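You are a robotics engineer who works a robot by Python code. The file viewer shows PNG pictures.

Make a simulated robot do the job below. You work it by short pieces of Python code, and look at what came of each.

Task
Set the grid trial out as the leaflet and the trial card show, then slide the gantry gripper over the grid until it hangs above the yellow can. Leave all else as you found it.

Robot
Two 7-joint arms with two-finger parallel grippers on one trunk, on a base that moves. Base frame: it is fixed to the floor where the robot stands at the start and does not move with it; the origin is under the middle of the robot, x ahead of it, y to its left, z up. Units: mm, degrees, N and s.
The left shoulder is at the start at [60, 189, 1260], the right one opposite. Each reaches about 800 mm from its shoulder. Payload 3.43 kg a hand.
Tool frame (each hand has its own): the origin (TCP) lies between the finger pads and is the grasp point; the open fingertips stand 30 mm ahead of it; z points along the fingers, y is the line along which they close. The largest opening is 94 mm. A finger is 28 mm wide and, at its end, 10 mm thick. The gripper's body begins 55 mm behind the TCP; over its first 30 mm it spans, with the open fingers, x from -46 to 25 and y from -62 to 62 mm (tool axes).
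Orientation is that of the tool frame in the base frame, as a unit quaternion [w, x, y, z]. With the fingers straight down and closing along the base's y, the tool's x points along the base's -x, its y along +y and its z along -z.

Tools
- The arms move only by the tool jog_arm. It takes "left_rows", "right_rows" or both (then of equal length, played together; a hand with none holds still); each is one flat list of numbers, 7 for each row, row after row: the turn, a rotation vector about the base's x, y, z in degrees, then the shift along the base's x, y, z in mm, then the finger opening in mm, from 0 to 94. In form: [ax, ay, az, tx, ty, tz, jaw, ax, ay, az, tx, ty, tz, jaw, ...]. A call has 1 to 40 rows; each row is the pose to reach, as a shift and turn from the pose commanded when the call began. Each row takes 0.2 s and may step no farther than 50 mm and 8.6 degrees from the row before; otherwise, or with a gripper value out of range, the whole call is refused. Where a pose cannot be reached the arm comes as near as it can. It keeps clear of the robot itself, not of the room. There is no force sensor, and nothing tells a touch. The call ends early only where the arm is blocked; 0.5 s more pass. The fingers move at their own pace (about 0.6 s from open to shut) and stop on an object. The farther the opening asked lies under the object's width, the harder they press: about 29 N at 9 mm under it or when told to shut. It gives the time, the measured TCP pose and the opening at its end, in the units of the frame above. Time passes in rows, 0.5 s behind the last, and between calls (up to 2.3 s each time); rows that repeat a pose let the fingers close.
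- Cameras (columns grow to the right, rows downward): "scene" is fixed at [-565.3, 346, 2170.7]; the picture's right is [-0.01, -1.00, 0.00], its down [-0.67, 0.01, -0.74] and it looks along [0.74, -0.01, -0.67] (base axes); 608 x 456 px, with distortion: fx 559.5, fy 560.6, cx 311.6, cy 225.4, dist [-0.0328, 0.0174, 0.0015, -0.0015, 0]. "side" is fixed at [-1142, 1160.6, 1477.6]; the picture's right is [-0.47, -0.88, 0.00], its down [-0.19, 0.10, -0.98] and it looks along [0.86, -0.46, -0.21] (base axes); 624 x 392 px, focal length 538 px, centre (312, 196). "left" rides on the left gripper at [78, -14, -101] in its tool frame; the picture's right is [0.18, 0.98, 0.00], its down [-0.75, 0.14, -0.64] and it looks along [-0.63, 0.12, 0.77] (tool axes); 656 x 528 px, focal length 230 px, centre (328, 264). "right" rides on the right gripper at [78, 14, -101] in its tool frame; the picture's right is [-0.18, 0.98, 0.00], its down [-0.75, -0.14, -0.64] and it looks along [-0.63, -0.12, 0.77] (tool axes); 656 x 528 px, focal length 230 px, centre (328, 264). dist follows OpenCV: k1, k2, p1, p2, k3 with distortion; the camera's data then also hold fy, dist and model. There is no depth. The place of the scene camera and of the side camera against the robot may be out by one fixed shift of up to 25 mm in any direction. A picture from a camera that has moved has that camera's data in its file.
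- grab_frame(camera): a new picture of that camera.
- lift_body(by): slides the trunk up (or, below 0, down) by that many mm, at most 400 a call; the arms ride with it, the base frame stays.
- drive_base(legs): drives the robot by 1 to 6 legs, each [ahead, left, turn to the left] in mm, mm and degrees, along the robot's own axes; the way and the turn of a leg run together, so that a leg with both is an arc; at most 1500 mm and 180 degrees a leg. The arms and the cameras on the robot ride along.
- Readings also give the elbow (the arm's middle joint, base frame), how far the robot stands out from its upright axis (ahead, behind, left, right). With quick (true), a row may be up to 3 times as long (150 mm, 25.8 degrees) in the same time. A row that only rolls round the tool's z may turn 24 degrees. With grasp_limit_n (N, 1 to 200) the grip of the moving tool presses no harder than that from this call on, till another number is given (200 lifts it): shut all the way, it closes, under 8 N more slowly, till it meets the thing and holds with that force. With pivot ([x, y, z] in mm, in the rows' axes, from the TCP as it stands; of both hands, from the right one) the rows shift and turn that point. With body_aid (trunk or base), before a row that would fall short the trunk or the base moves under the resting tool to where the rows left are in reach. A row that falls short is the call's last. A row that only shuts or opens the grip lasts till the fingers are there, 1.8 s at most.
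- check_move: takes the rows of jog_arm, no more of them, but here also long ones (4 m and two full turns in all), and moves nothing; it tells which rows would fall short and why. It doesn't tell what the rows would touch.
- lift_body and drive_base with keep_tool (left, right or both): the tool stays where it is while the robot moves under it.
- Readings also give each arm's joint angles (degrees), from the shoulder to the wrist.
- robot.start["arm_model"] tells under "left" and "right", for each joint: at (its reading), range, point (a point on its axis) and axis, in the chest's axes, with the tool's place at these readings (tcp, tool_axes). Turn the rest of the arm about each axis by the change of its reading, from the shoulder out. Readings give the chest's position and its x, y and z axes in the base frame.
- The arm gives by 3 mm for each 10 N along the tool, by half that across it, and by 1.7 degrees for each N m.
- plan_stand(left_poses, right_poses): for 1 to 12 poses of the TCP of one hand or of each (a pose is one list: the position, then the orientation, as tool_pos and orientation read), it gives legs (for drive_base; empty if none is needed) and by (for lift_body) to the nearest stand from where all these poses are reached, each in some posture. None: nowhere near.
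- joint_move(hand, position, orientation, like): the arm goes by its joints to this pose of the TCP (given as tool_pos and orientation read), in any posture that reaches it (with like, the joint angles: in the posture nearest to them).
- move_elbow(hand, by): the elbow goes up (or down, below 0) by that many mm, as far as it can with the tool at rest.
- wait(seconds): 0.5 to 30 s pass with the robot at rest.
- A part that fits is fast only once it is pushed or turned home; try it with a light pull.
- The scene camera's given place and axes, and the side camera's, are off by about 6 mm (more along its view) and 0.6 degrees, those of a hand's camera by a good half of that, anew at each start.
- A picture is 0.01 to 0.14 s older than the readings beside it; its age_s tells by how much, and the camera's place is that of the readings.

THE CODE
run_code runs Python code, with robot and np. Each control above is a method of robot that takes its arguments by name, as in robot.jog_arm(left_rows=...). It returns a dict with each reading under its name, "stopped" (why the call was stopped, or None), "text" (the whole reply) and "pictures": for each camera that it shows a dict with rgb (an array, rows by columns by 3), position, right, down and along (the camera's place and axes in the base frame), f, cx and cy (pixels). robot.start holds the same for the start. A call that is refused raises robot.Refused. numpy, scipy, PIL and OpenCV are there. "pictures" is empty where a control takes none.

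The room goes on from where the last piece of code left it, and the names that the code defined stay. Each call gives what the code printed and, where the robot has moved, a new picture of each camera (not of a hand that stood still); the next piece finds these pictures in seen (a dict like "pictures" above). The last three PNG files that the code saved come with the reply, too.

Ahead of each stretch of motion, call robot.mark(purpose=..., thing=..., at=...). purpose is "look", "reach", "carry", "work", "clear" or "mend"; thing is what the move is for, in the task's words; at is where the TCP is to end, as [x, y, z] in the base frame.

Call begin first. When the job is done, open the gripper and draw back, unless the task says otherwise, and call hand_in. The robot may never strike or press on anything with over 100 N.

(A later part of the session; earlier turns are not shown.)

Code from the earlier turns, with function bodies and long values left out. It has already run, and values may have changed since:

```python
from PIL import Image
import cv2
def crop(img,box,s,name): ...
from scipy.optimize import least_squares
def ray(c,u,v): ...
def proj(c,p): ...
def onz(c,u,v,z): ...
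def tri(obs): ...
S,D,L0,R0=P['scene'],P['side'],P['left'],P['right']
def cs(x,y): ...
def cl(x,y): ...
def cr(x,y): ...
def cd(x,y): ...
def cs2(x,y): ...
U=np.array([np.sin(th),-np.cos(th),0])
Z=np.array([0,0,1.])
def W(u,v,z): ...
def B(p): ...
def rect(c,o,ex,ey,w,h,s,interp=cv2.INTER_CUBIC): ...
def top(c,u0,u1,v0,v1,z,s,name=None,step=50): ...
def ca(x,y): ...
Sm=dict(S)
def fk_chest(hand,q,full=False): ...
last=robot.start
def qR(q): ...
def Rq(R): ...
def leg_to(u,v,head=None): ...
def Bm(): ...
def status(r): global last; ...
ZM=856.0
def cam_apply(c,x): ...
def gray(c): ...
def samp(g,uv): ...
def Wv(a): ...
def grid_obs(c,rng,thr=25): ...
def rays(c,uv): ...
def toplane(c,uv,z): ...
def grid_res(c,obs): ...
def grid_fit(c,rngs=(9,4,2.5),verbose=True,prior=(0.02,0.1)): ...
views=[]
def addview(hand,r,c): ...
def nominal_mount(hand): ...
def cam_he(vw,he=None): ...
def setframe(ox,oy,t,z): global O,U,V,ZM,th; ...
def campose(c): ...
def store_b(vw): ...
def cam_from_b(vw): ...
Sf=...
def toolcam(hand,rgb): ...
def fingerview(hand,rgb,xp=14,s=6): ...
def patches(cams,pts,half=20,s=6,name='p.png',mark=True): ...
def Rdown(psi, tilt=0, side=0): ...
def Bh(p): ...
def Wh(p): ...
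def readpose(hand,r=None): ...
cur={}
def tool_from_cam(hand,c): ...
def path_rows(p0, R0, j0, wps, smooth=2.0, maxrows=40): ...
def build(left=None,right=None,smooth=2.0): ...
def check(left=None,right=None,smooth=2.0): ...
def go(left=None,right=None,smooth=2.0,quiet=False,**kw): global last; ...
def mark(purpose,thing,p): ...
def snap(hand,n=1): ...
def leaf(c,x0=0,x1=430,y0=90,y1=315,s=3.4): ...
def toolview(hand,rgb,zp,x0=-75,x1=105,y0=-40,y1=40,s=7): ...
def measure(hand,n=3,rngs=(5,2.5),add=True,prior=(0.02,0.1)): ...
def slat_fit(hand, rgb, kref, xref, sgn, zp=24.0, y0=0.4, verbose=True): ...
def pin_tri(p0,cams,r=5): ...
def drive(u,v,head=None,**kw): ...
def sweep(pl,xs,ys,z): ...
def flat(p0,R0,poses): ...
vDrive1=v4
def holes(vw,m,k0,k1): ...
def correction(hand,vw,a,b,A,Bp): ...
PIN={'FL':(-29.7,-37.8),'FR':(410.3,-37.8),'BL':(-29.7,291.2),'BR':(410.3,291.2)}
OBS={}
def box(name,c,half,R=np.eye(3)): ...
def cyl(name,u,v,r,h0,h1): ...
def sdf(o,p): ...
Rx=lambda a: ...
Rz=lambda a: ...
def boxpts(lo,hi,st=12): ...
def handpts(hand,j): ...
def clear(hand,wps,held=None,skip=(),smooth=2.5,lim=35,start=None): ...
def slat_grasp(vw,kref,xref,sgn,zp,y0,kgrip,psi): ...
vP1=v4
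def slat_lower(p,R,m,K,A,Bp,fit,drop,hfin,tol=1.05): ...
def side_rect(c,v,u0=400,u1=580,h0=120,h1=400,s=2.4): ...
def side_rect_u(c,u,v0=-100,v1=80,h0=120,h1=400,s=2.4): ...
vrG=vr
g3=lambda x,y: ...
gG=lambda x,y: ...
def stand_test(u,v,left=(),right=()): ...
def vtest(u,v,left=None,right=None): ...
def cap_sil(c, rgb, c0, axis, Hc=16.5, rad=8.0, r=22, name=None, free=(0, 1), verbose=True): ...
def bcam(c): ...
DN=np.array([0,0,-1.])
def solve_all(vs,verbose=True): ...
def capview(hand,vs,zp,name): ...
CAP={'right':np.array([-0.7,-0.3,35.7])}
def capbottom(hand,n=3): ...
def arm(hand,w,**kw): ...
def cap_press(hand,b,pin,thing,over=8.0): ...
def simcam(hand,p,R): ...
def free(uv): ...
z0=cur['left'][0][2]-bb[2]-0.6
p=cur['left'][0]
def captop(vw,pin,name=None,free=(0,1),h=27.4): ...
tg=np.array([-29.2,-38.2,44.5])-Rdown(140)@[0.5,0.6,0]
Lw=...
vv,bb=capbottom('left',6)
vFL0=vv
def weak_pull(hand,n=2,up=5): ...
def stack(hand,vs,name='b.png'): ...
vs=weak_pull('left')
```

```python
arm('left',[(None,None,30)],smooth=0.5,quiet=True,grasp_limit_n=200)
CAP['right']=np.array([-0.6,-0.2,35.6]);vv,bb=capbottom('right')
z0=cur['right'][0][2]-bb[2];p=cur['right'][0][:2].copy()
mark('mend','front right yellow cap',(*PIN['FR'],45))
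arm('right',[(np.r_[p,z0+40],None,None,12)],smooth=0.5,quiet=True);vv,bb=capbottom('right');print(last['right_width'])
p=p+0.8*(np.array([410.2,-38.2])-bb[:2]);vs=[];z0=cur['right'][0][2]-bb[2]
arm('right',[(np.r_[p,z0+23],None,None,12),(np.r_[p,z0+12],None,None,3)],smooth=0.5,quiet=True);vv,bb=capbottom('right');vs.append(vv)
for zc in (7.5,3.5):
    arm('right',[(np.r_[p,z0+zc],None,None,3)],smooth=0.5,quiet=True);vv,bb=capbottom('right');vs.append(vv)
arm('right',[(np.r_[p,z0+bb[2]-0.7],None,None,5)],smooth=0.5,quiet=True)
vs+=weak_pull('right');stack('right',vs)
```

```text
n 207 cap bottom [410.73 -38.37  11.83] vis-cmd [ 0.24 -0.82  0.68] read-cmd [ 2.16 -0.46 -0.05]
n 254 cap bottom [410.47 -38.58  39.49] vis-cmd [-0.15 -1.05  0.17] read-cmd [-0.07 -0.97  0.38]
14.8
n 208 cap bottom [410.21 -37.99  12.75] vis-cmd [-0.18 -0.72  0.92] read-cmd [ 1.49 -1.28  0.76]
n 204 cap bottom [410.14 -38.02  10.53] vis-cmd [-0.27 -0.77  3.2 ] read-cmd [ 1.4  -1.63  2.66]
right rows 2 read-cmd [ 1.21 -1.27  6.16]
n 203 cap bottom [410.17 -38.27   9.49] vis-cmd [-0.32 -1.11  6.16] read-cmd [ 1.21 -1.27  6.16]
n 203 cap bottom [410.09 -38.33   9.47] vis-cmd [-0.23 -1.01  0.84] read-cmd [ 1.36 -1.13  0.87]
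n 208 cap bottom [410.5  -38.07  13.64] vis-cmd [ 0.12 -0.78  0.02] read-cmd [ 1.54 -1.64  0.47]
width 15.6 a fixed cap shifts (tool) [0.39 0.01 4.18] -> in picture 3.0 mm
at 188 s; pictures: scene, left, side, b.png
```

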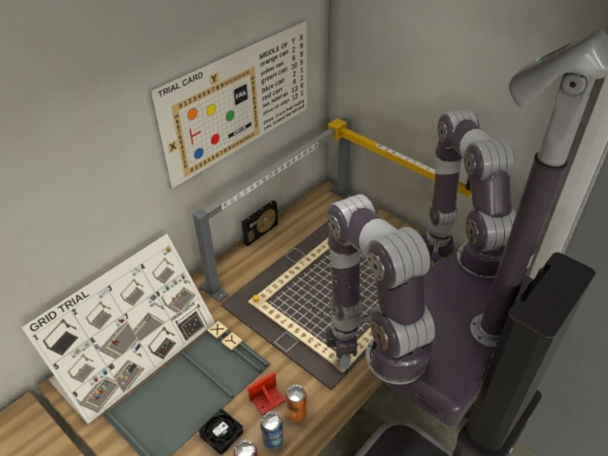

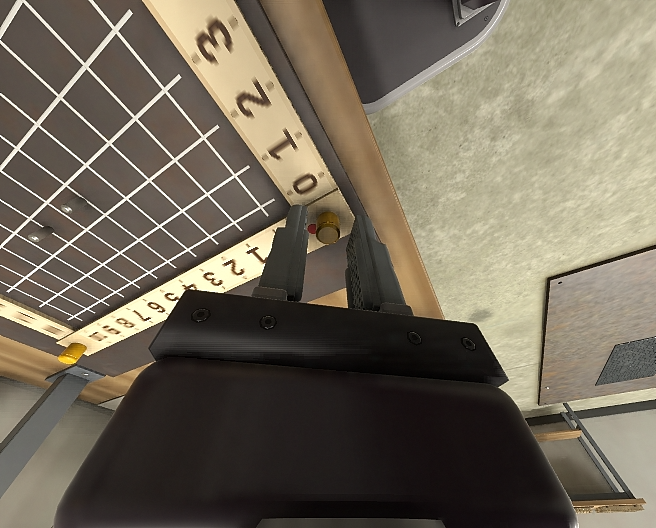

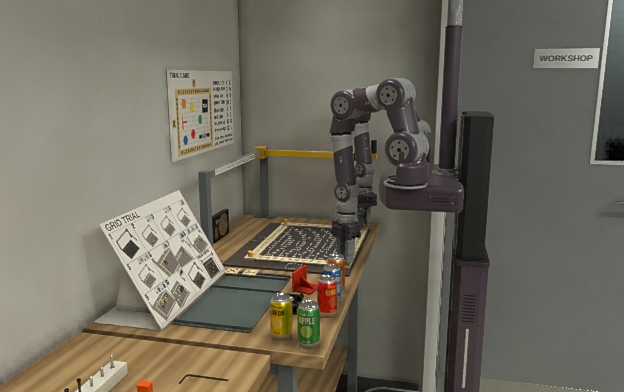

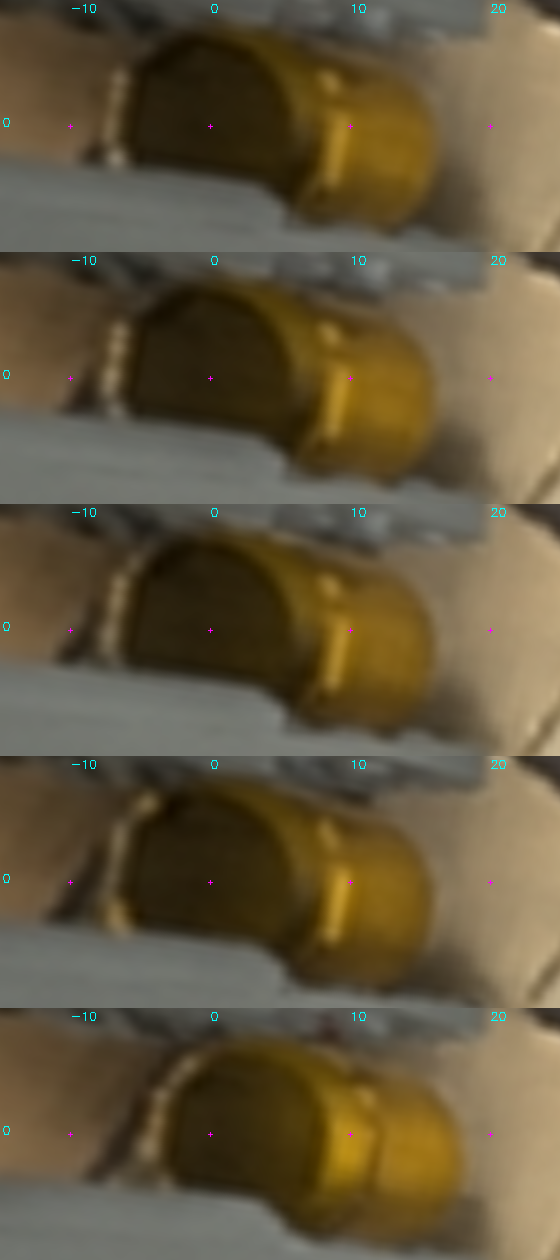

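```python
p=cur['right'][0]
mark('clear','front right yellow cap',p+[0,0,30])
arm('right',[(None,None,30)],smooth=0.5,quiet=True,grasp_limit_n=200)
cyl('capFR',*PIN['FR'],8,9,28)
tg=np.array([410.1,291.2,44.8])-Rdown(55)@[-0.6,-0.2,0]
Rw=[(p+[0,0,25],None,None,25),((385,10,88),Rdown(37),None,40),((395,200,95),Rdown(52),None,44),(tg+[0,-8,32],Rdown(55),None,44),(tg+[0,0,20],None,30,20),(tg,None,30,12)]
clear('right',Rw)
mark('work','back right yellow cap',tg)
go(None,Rw,smooth=1.5)
v0,bb=capbottom('right',4)
patches([v0['cf']],[(410.1,291.2,27.4)],name='a.png',half=15,s=14)
vs=weak_pull('right');stack('right',[v0]+vs)
```

```text
rows 14 clearances {('hand', 'ggrip'): (-2.0, 4), ('hand', 'pinFR'): (11.6, 1), ('hand', 'gfing'): (-1.0, 4), ('hand', 'gcar'): (34.9, 1), ('hand', 'capFR'): (6.5, 1), ('hand', 'gcol'): (31.3, 4), ('hand', 'pinBR'): (11.4, 14), ('hand', 'capBR'): (6.7, 14)}
stopped None t 193.5 robot [  90.44 -285.98] 48.5 chest z 1265.8
left [-28.09 -38.44 905.3 ] psi 139.95 z [  -0.6   -0.2 -100. ] w 29.7 [-20.9, 15.7, 74.5, 97.1, 2.2, -7.2, 68.4]
right [409.71 289.78 900.5 ] psi 55.15 z [  -0.5   -0.3 -100. ] w 30.6 [14.6, 77.8, 10.2, 46.4, 0.5, 45.8, 20.1]
right rows 13 read-cmd [ 0.12 -1.05 -0.7 ]
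n 36 cap bottom [409.17 291.01   9.6 ] vis-cmd [-0.64 -0.09  0.4 ] read-cmd [ 0.12 -1.05 -0.7 ]
n 36 cap bottom [409.65 290.78   9.07] vis-cmd [-0.06 -0.2  -0.12] read-cmd [ 1.13 -0.68  0.5 ]
n 36 cap bottom [409.68 290.73  11.89] vis-cmd [-0.07 -0.15 -2.31] read-cmd [ 0.09 -0.27 -2.7 ]
width 15.8 a fixed cap shifts (tool) [-0.   -0.05  2.82] -> in picture 1.8 mm
at 196 s; pictures: scene, right, side, a.png, b.png
```

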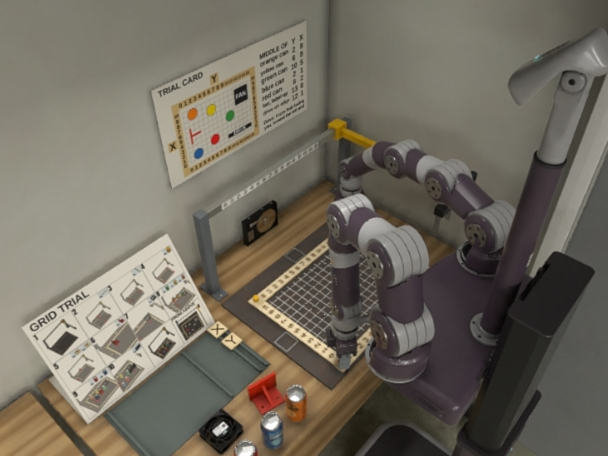

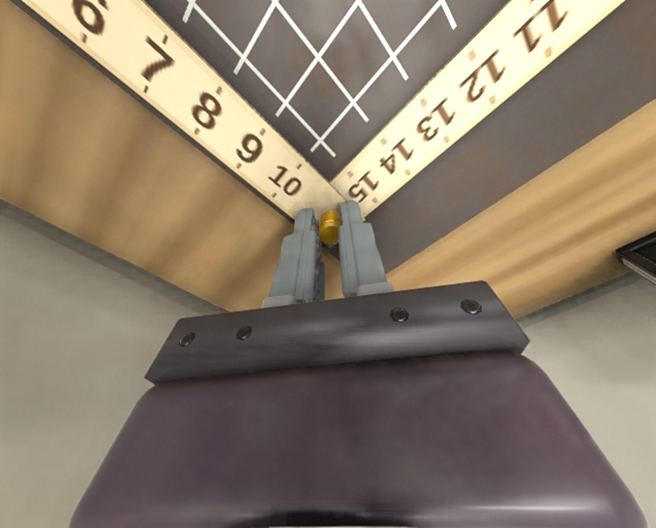

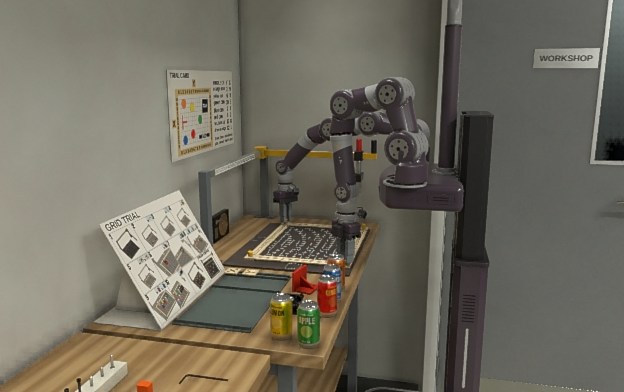

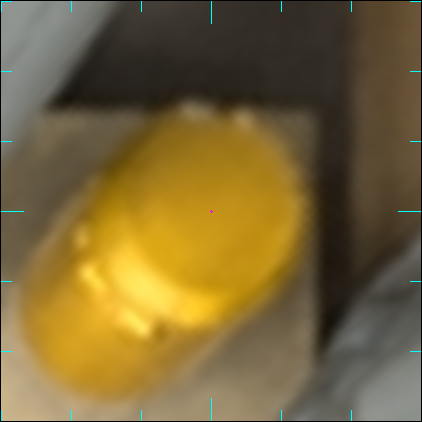

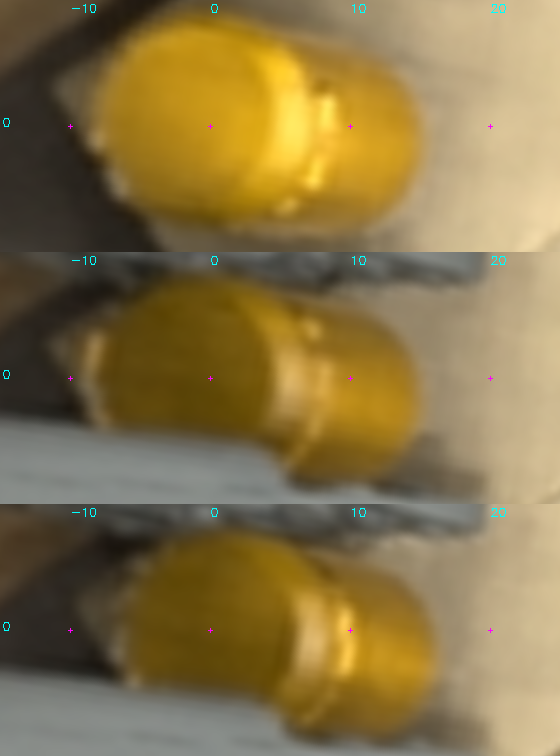

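```python
sc=snap('scene',6);sd=snap('side',6)
def cmp(a,b,box,s):
    return np.hstack([np.array(Image.fromarray(x).crop(box).resize(((box[2]-box[0])*s,(box[3]-box[1])*s),Image.BICUBIC)) for x in (a,b)])
Image.fromarray(np.vstack([cmp(Sm['rgb'],sc['rgb'],(425,152,485,202),10),cmp(Sm['rgb'],sc['rgb'],(310,110,370,150),10)])).save('a.png')
for box in ((440,155,480,195),(320,112,355,145)):
    g=[x[box[1]:box[3],box[0]:box[2]].astype(np.float32) for x in (Sm['rgb'],sc['rgb'])]
    for x in g:
        w=np.clip(x[...,0]-x[...,2]-50,0,None);yy,xx=np.mgrid[:w.shape[0],:w.shape[1]];print(box,(w*xx).sum()/w.sum(),(w*yy).sum()/w.sum())
def clear(hand,wps,held=None,skip=(),smooth=2.5,lim=30,start=None,need=4):
    pl=path_rows(*(start or cur[hand]),wps,smooth);out={}
    for i,(p,R,j) in enumerate(pl):
        for nm,pts_ in (('hand',handpts(hand,j)),('held',held)):
            if pts_ is None:continue
            q=p+pts_@R.T
            for k,o in OBS.items():
                if k in skip:continue
                d=sdf(o,q).min()
                if d<out.get((nm,k),(lim,))[0]:out[(nm,k)]=(round(float(d),1),i+1)
    print('rows',len(pl),'clearances',out)
    assert all(v[0]>=need for v in out.values()),'too close'
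for k in PIN:OBS.pop('pin'+k,None)
```

```text
(440, 155, 480, 195) 17.28684131285757 26.045950015055706
code76:9: RuntimeWarning: invalid value encountered in scalar divide
  w=np.clip(x[...,0]-x[...,2]-50,0,None);yy,xx=np.mgrid[:w.shape[0],:w.shape[1]];print(box,(w*xx).sum()/w.sum(),(w*yy).sum()/w.sum())
(440, 155, 480, 195) nan nan
(320, 112, 355, 145) 21.70436880192978 17.907684649844928
(320, 112, 355, 145) 21.408323232323234 17.672808080808082
at 196 s; pictures: a.png
```

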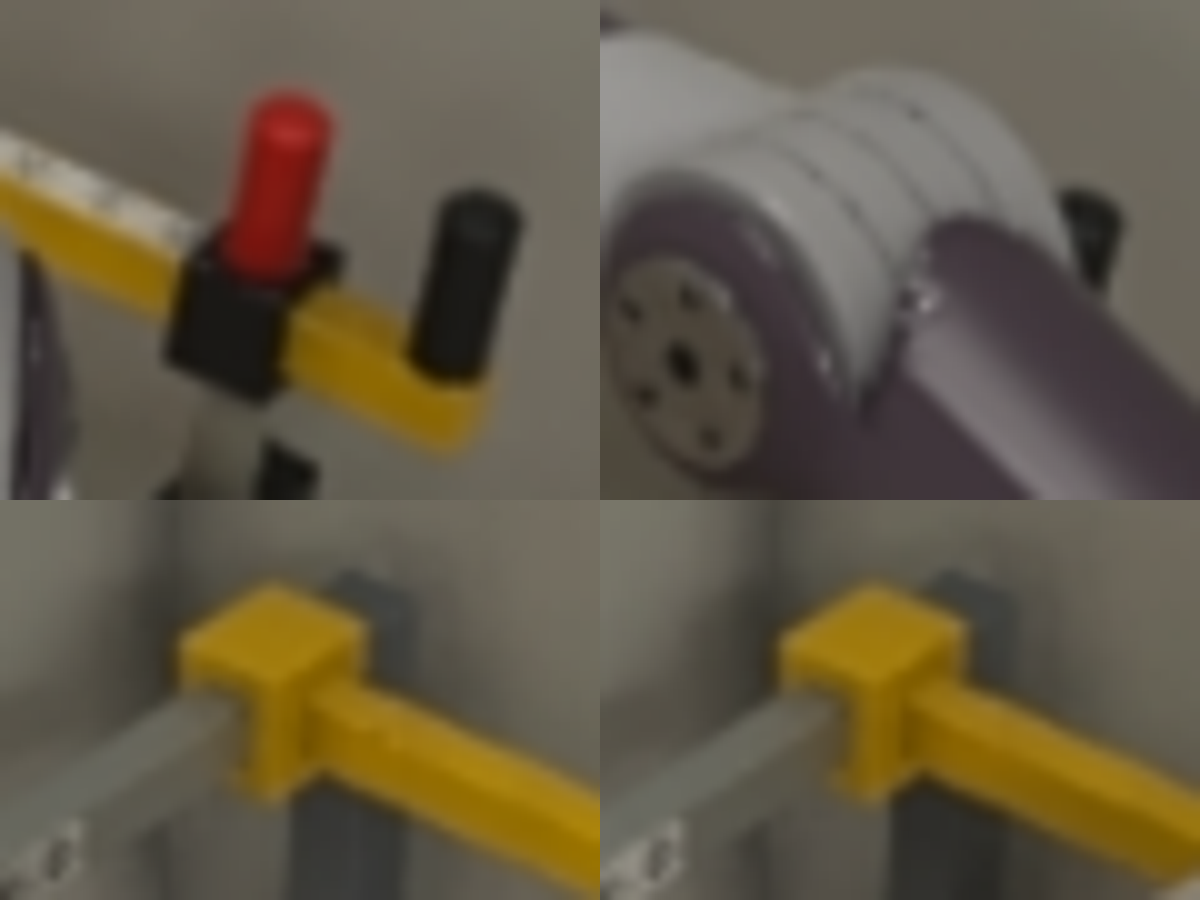

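```python
def box(name,c,half,R=np.eye(3)):OBS[name]=('b',np.array(c,float),np.array(half,float),R)
def front(c,v,u0=90,u1=300,h0=-20,h1=125,s=3.3):
    im=rect(c,Wh((u0,v,h1)),U,-Z,u1-u0,h1-h0,s).copy()
    for u in range(100,u1+1,20):
        cv2.putText(im,str(u),(int((u-u0)*s),12),0,.35,(0,255,255))
        for h in range(h0,h1+1,20):cv2.drawMarker(im,(int((u-u0)*s),int((h1-h)*s)),(0,255,255),cv2.MARKER_CROSS,4,1)
    for h in range(h0,h1+1,20):cv2.putText(im,str(h),(0,int((h1-h)*s)),0,.35,(0,255,255))
    return im
rv=[v for v in views if v['hand']=='right'];print([Bh(v['cf']['position']) for v in rv])
cs_=[vDrive1['cf'],vP1['cf'],rv[2]['cf'],vrG['cf'],v0['cf'],Sf]
ims=[front(c,497) for c in cs_]
Image.fromarray(np.vstack([np.hstack(ims[i:i+2]) for i in (0,2,4)])).save('a.png')
crop(v0['c']['rgb'],(500,200,656,340),8,'b.png')
crop(vP1['c']['rgb'],(0,350,160,500),8,'c.png')
```

```text
[array([ 181.48, -374.91,  488.65]), array([204.27, -81.91, 489.31]), array([ 326.68, -114.05,  487.82]), array([ 328.46, -114.99,  487.73]), array([337.59, -95.54, 508.2 ]), array([-87.85,  20.91, 168.6 ])]
at 196 s; pictures: a.png, b.png, c.png
```

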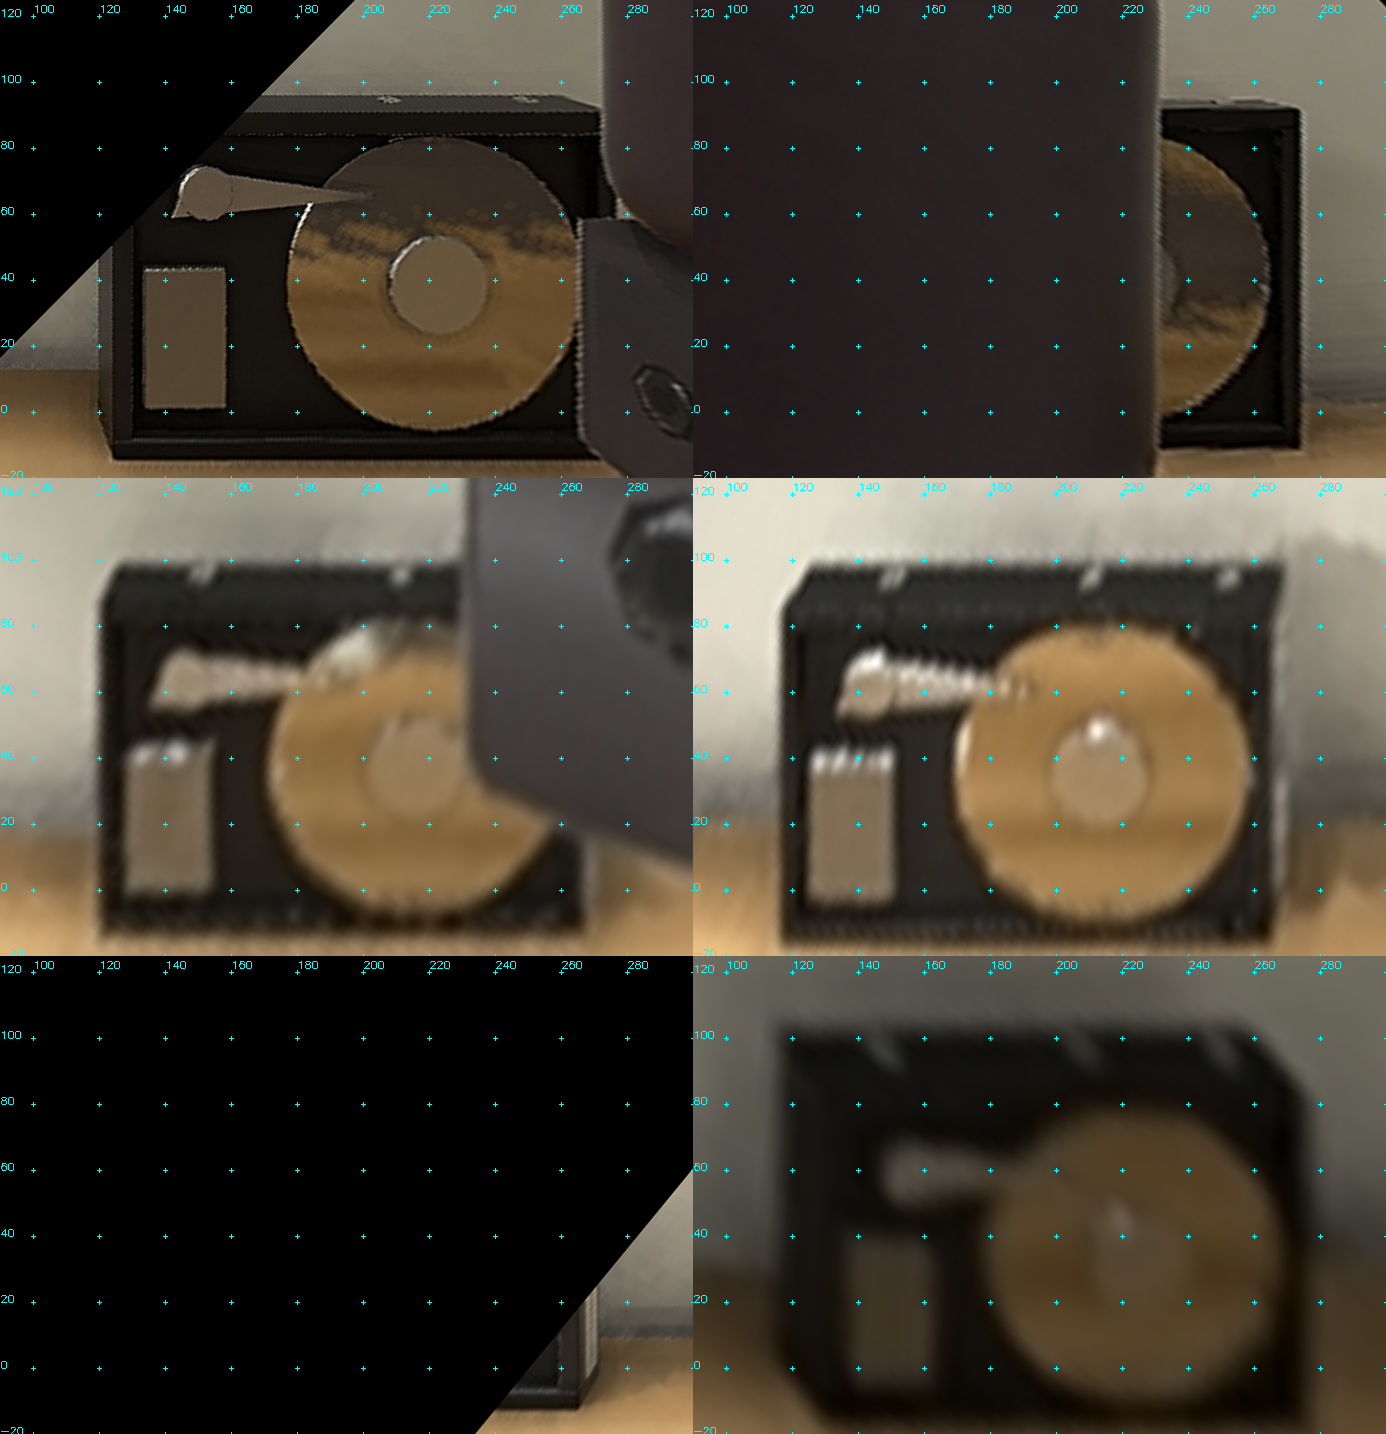

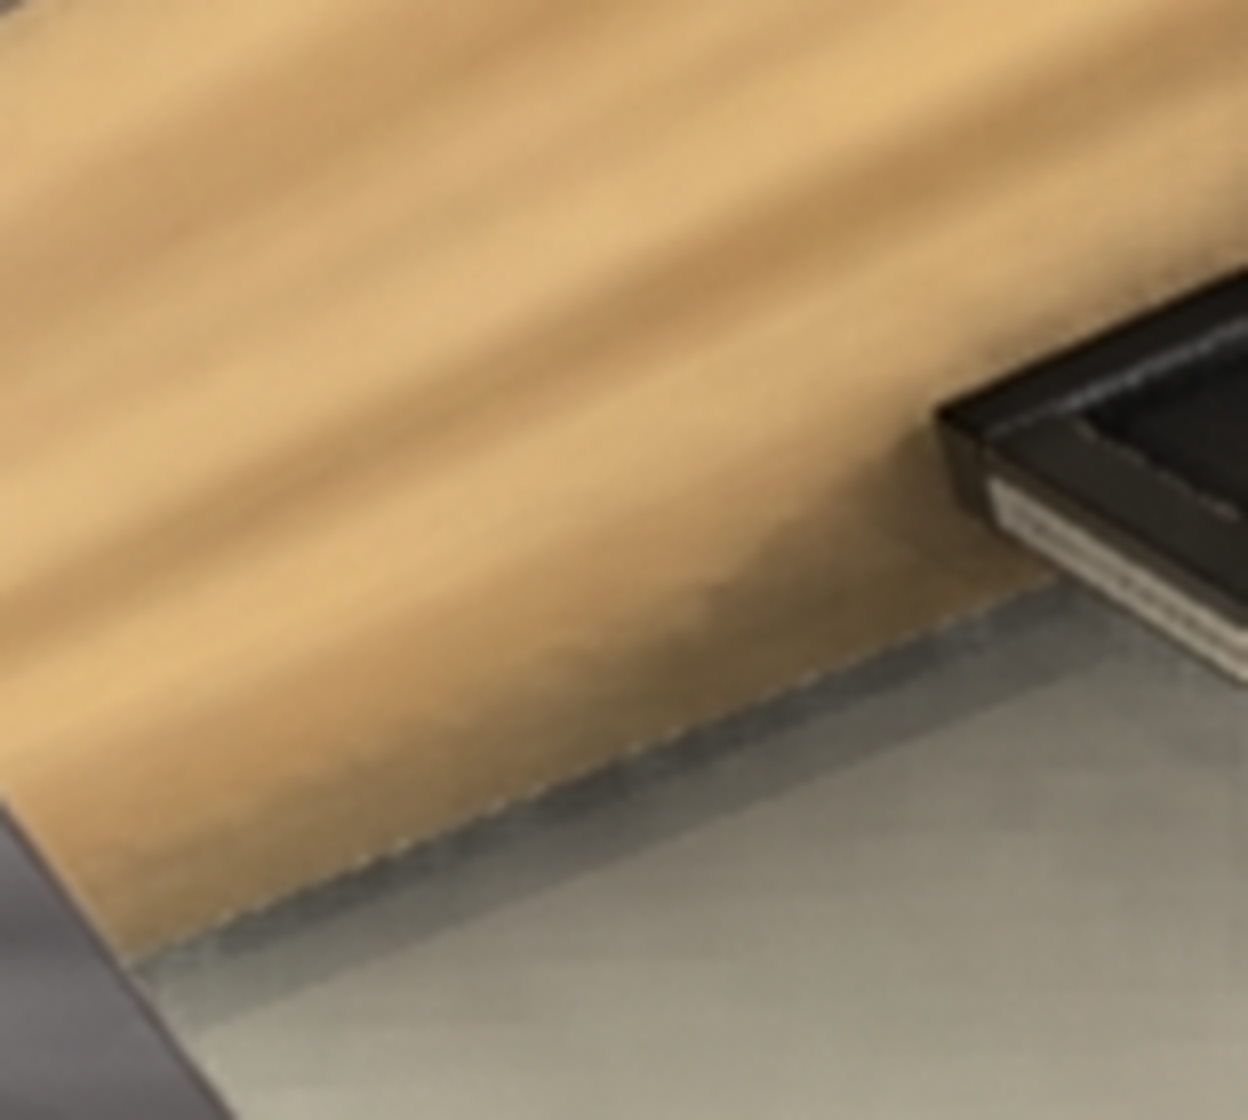

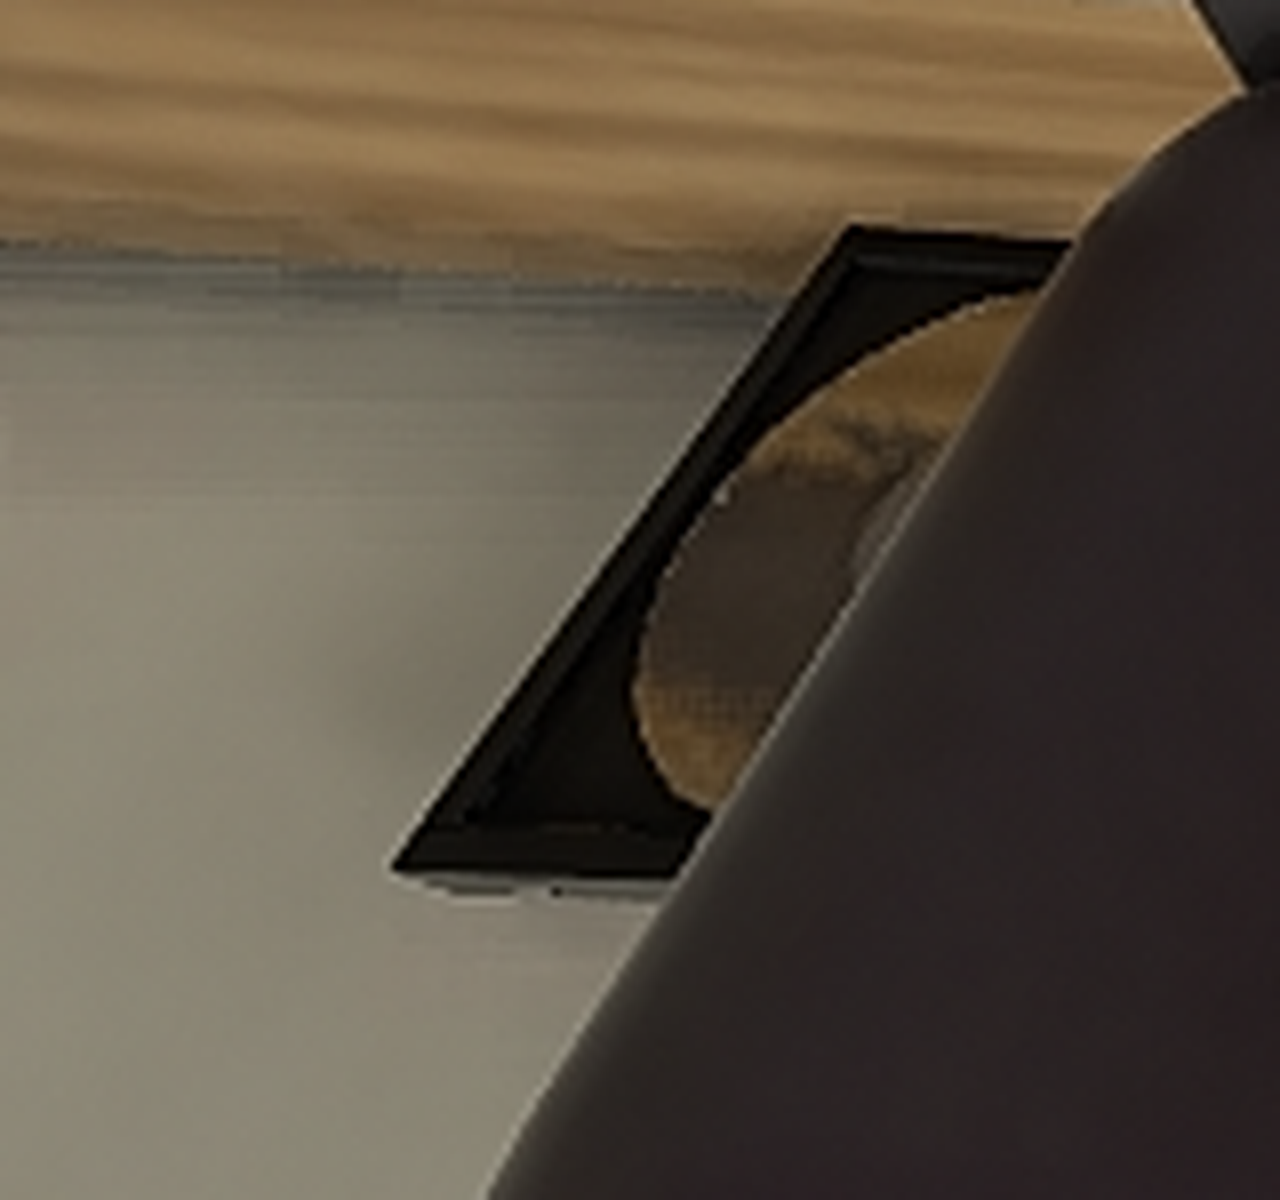

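```python
def cd0(x,y):return np.array([80+x/4,130+y/4])
known=[((-102.5,-62.5,0),cd0(1078,582)),((-102.5,364,0),cd0(575,540)),((435,364,0),cd0(760,373)),((435,-62.5,0),cd0(1160,397)),((-29.5,291.3,20),cd0(682,492)),((410.2,291.2,20),cd0(822,362)),
 ((-214.5,-41.5,95),cd0(1025,508)),((-304,-46,95),cd0(1010,548)),((-393.5,-51,95),cd0(990,592)),((-539.5,31.5,95),cd0(804,665)),((-563.5,-41.5,95),cd0(915,692)),((501,0,364),np.array([359,139.])),((268.5,487,-6),cd0(597,412))]
top(views[3]['cf'],-120,460,-80,380,ZM,2,'t.png')
f=lambda x:np.concatenate([proj(cam_apply(D,x),Wh(p))[0]-uv for p,uv in known]+[x/np.array([15,15,15,.6,.6,.6])*0.5])
x=least_squares(f,np.zeros(6),loss='soft_l1').x;Df=cam_apply(D,x);print(x,np.round(f(x)[:-6].reshape(-1,2),1).tolist())
c1=views[1]['cf']
for k,o in {'shelf':[(c1,328+155/4,812/4),(Df,*cd0(1066,872))],'leg foot':[(c1,328+105/4,712/4),(views[3]['cf'],223,26)],
 'card TL':[(Sf,140+55/5,10+404/5),(Df,166.5,70)],'card BL':[(Sf,140+161/5,10+891/5),(Df,172.5,162.5)],'card BR':[(Sf,140+835/5,10+497/5),(Df,234.5,143)],'post top':[(Sf,190+42/4,100+452/4),(Df,*cd0(497,168))],'carriage':[(Sf,190+590/4,100+92/4),(Df,*cd0(722,68))]}.items():
    p,e=tri(o);print(k,B(p),'h',p[2]-ZM,e)
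def wallview(c,v,u0=-120,u1=560,h0=250,h1=660,s=1.05):
    im=rect(c,Wh((u0,v,h1)),U,-Z,u1-u0,h1-h0,s).copy()
    for u in range(-100,u1+1,50):
        for h in range(h0,h1+1,50):cv2.drawMarker(im,(int((u-u0)*s),int((h1-h)*s)),(0,255,255),cv2.MARKER_CROSS,4,1)
    return im
cs_=[Sf,rv[4]['cf'],vrG['cf'],views[2]['cf'],views[0]['cf'],c1]
ims=[wallview(c,543) for c in cs_];Image.fromarray(np.vstack([np.hstack(ims[i:i+2]) for i in (0,2,4)])).save('a.png')
ims=[wallview(c,425,h0=220,h1=360,s=2) for c in (Sf,rv[4]['cf'],rv[2]['cf'],views[0]['cf'],views[2]['cf'])];Image.fromarray(np.vstack(ims)).save('b.png')
```

```text
[  9.92  -9.49 -16.01  -0.18  -0.08  -0.26] [[-0.5, -1.0], [-0.9, -1.0], [0.8, -0.1], [-0.1, 0.2], [0.1, 0.2], [0.0, 0.6], [0.1, -0.5], [-0.4, -0.3], [-0.1, 0.2], [0.6, 0.4], [0.1, 0.5], [-0.0, 0.1], [0.3, 0.2]]
shelf [511.37  44.75 275.01] h -581.3891981150194 [1.4, 1.5]
leg foot [ 367.37 -186.62  694.76] h -161.63587057971233 [9.7, 13.4]
card TL [ -78.89  543.31 1488.26] h 631.861375465173 [0.5, 0.3]
card BL [ -78.13  540.82 1189.15] h 332.7460093850731 [0.0, 0.0]
card BR [ 473.89  534.53 1192.22] h 335.8203830036176 [0.1, 0.0]
post top [ -75.94  429.41 1161.29] h 304.88989447604297 [0.0, 0.0]
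carriage [ 498.47  424.89 1174.77] h 318.3740948327801 [0.2, 0.2]
at 196 s; pictures: t.png, a.png, b.png
```

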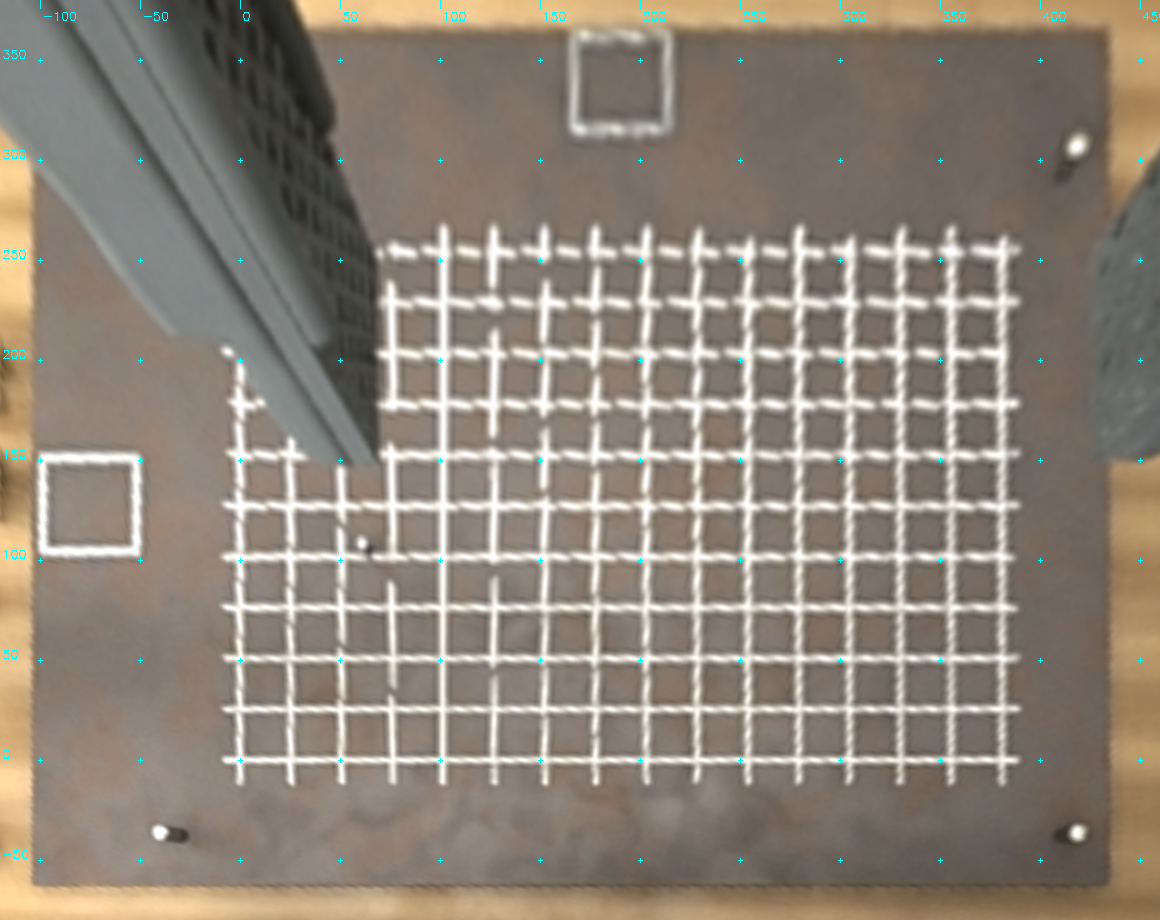

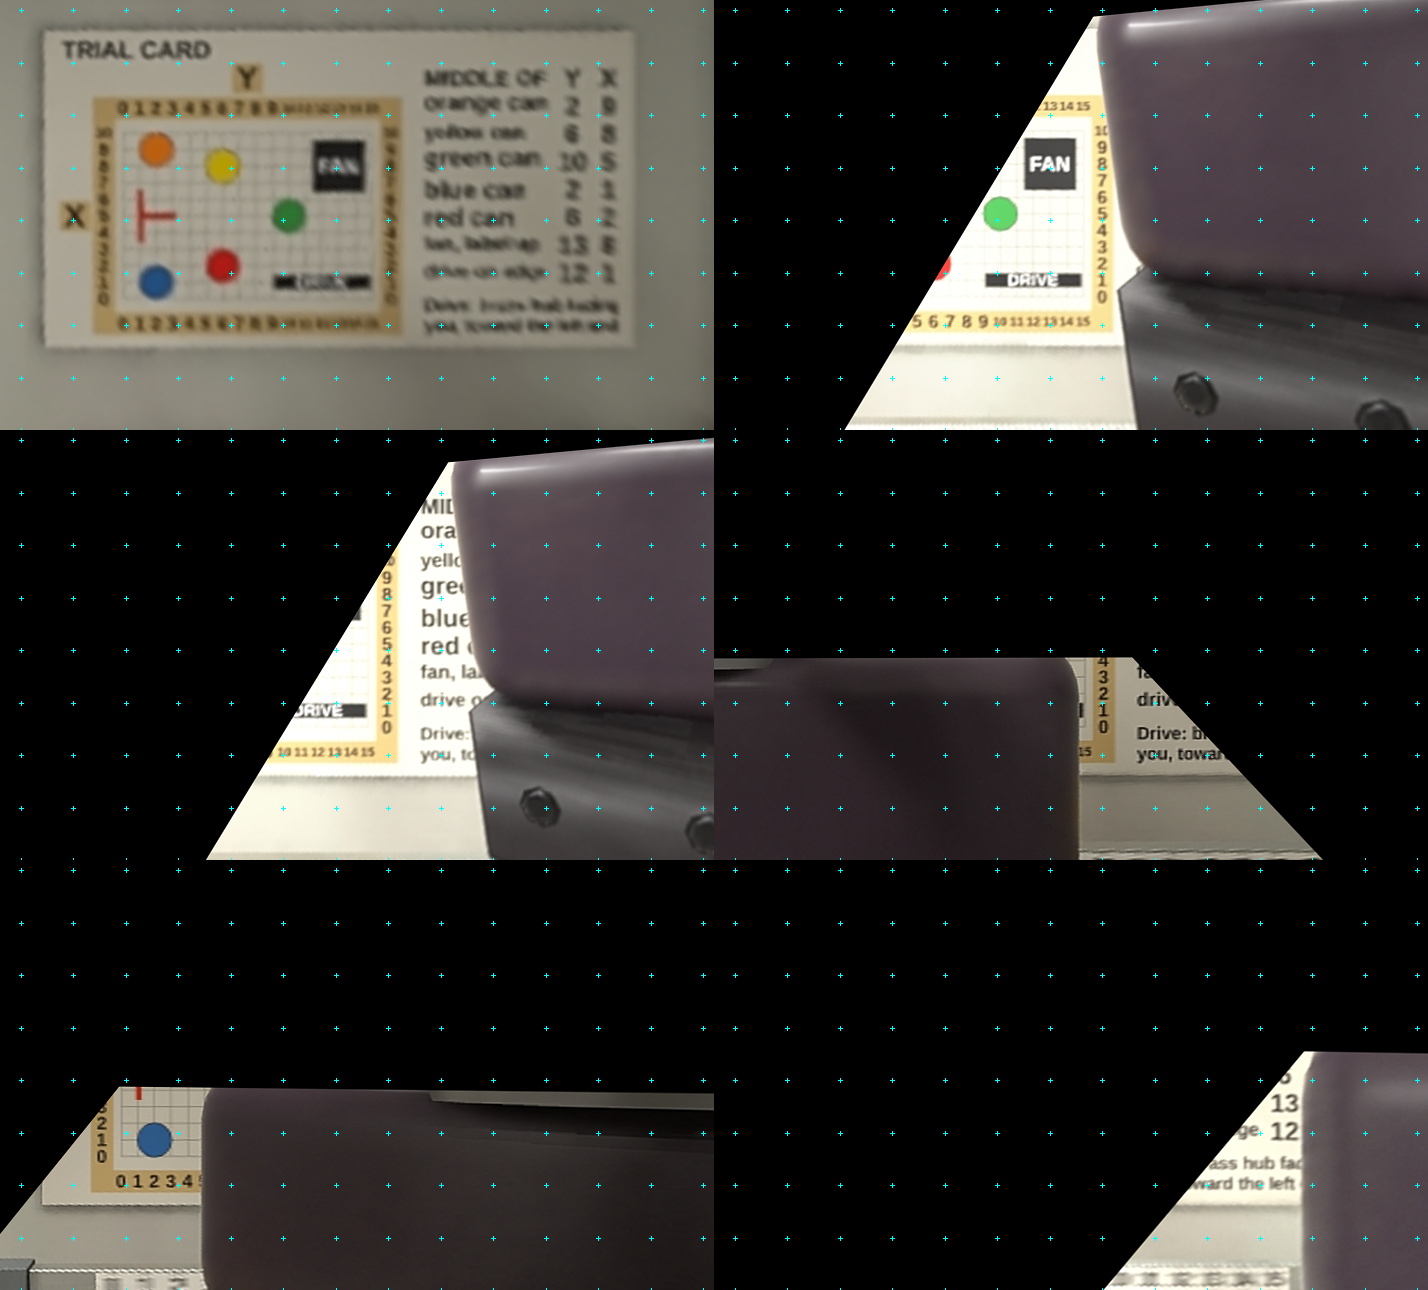

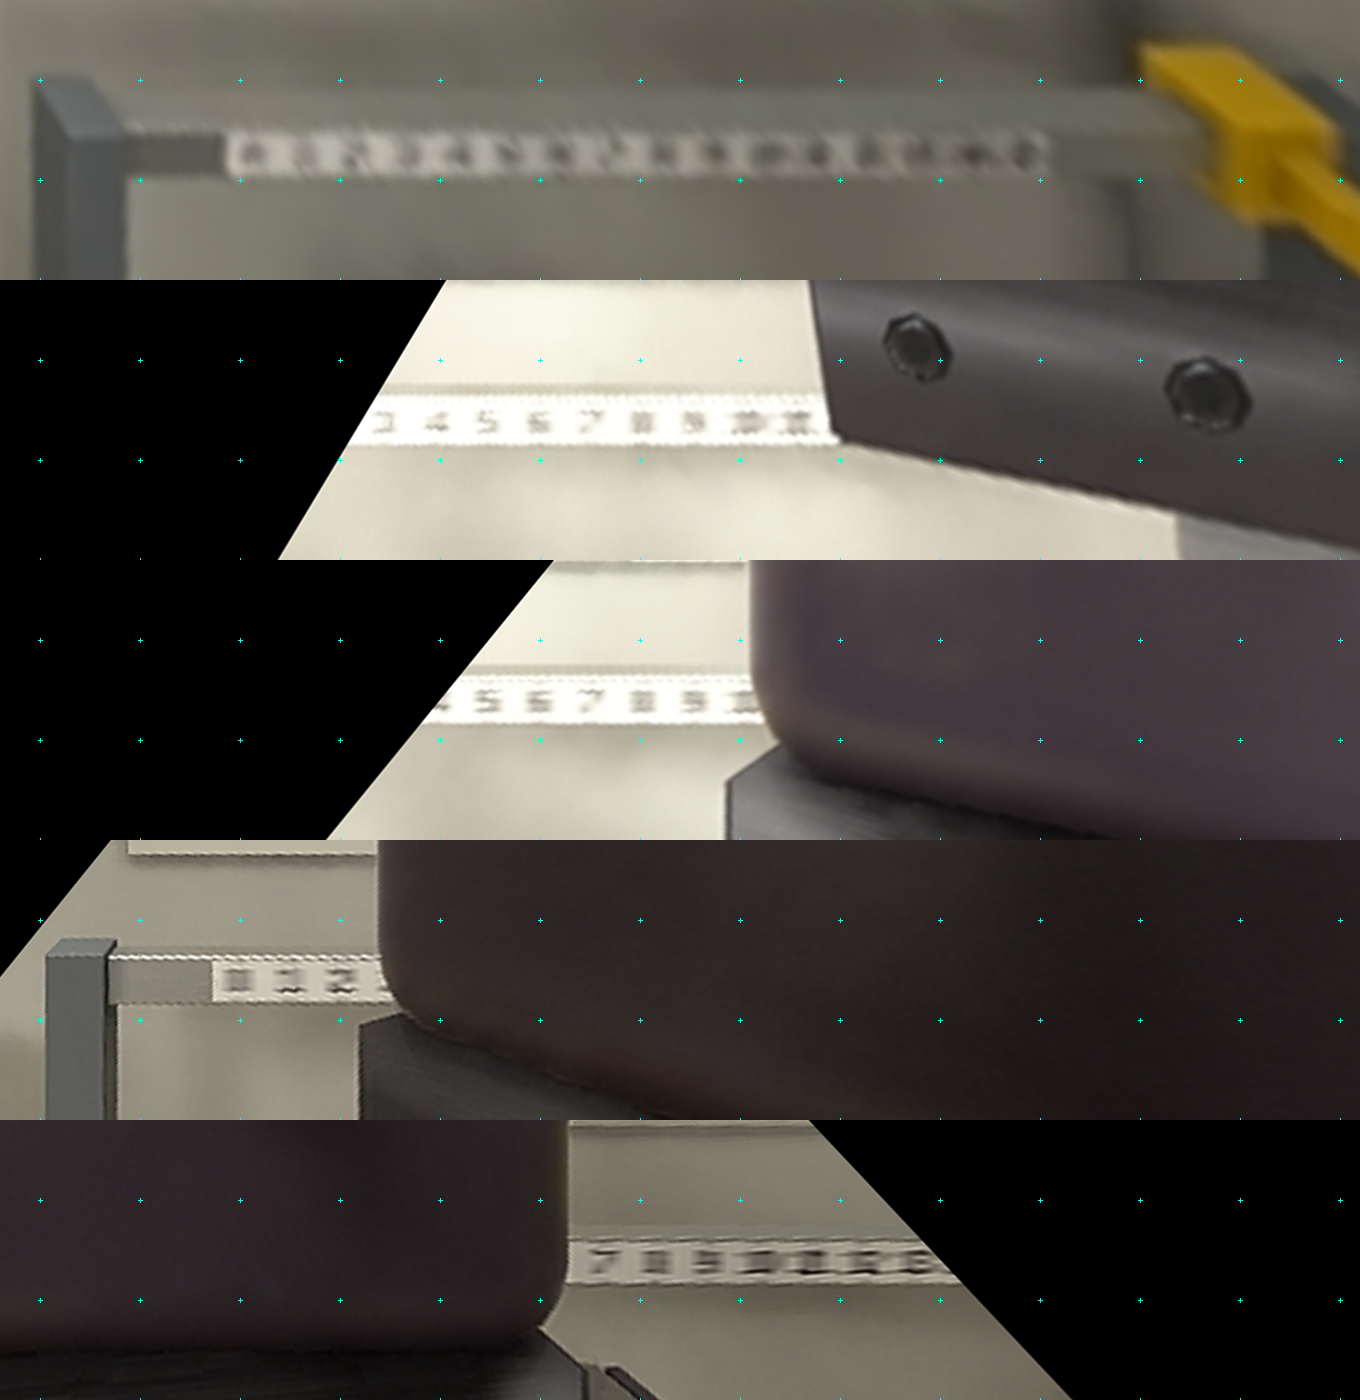

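```python
box('wallB',(0,639,500),(2000,100,1500));box('rail',(235,429,292),(310,12,12));box('postL',(-80,429,150),(16,16,156));box('postR',(545,429,150),(16,16,156));box('drive',(195,496,45),(73.5,9.5,51));box('leaflet',(-371,407,129),(213,2,153),Rx(-30))
mark('clear','back right yellow cap',(375,12,440))
arm('right',[(None,None,30)],smooth=0.5,quiet=True,grasp_limit_n=200)
pr=cur['right'][0];pl_=cur['left'][0]
Rw=[(pr+[0,0,28],None,None,25),((370,220,180),Rdown(60,3),24,44),((372,60,380),Rdown(70,14),20,44),((375,15,440),Rdown(72,19),20,40)]
Lw=[(pl_+[0,0,28],None,None,25),((-90,60,112),Rdown(125),40,44),((-236,168,90),Rdown(90),52,40)]
clear('right',Rw,need=3);clear('left',Lw,need=3);check(Lw,Rw)
go(None,Rw,smooth=2.5)
mark('reach','Y tile',(-176,234,33))
go(Lw,smooth=2.5)
clear('right',[((435,81,440),None,None)],lim=80)
drive(150,-222)
vT=snap('left',3);print(cur['left'][0],tool_from_cam('left',vT['cf'])[0])
top(vT['cf'],-240,-110,190,340,ZM+9.3,7,'a.png',10)
Image.fromarray(leaf(vT['cf'],300,430,200,315,9)).save('b.png')
```

```text
rows 15 clearances {('hand', 'capBR'): (6.7, 1)}
rows 11 clearances {('hand', 'capFL'): (5.5, 1), ('hand', 'bracket'): (22.0, 7)}
14 every row is in reach
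stopped None t 200.3 robot [  90.44 -285.98] 48.5 chest z 1267.7
left [-28.33 -38.92 905.4 ] psi 139.95 z [  -0.6   -0.2 -100. ] w 29.7 [-20.8, 15.8, 74.4, 96.9, 2.2, -7.0, 68.4]
right [ 376.92   14.62 1296.2 ] psi 71.88 z [  9.6  30.8 -94.7] w 20.5 [23.7, -18.9, 2.0, 133.1, 2.7, 45.0, -7.1]
right rows 15 read-cmd [ 1.92 -0.38 -0.2 ]
stopped None t 203.4 robot [  90.51 -285.91] 48.5 chest z 1269.6
left [-235.7   166.64  947.8 ] psi 90.27 z [   0.2    0.4 -100. ] w 51.7 [18.9, 56.5, 7.5, 95.9, 0.2, 19.9, -18.9]
right [ 376.14   14.73 1295.8 ] psi 71.90 z [  9.7  30.7 -94.7] w 20.5 [23.7, -18.8, 2.2, 133.4, 2.7, 44.4, -7.1]
left rows 11 read-cmd [ 0.3  -1.36  1.4 ]
rows 5 clearances {('hand', 'wallR'): (63.1, 5)}
stopped None t 205.1 robot [ 148.04 -224.94] 48.4 chest z 1269.7
left [-173.76  231.39  948.3 ] psi 90.27 z [   0.2    0.4 -100. ] w 51.7 [18.8, 56.4, 7.6, 96.1, 0.2, 19.7, -18.8]
right [ 434.96   78.18 1296.1 ] psi 71.90 z [  9.7  30.7 -94.7] w 20.5 [23.8, -19.0, 2.2, 133.5, 2.8, 44.5, -7.2]
[-175.01  232.     90.26] [-175.27  231.42   91.08]
at 205 s; pictures: scene, right, left, side, a.png, b.png
```

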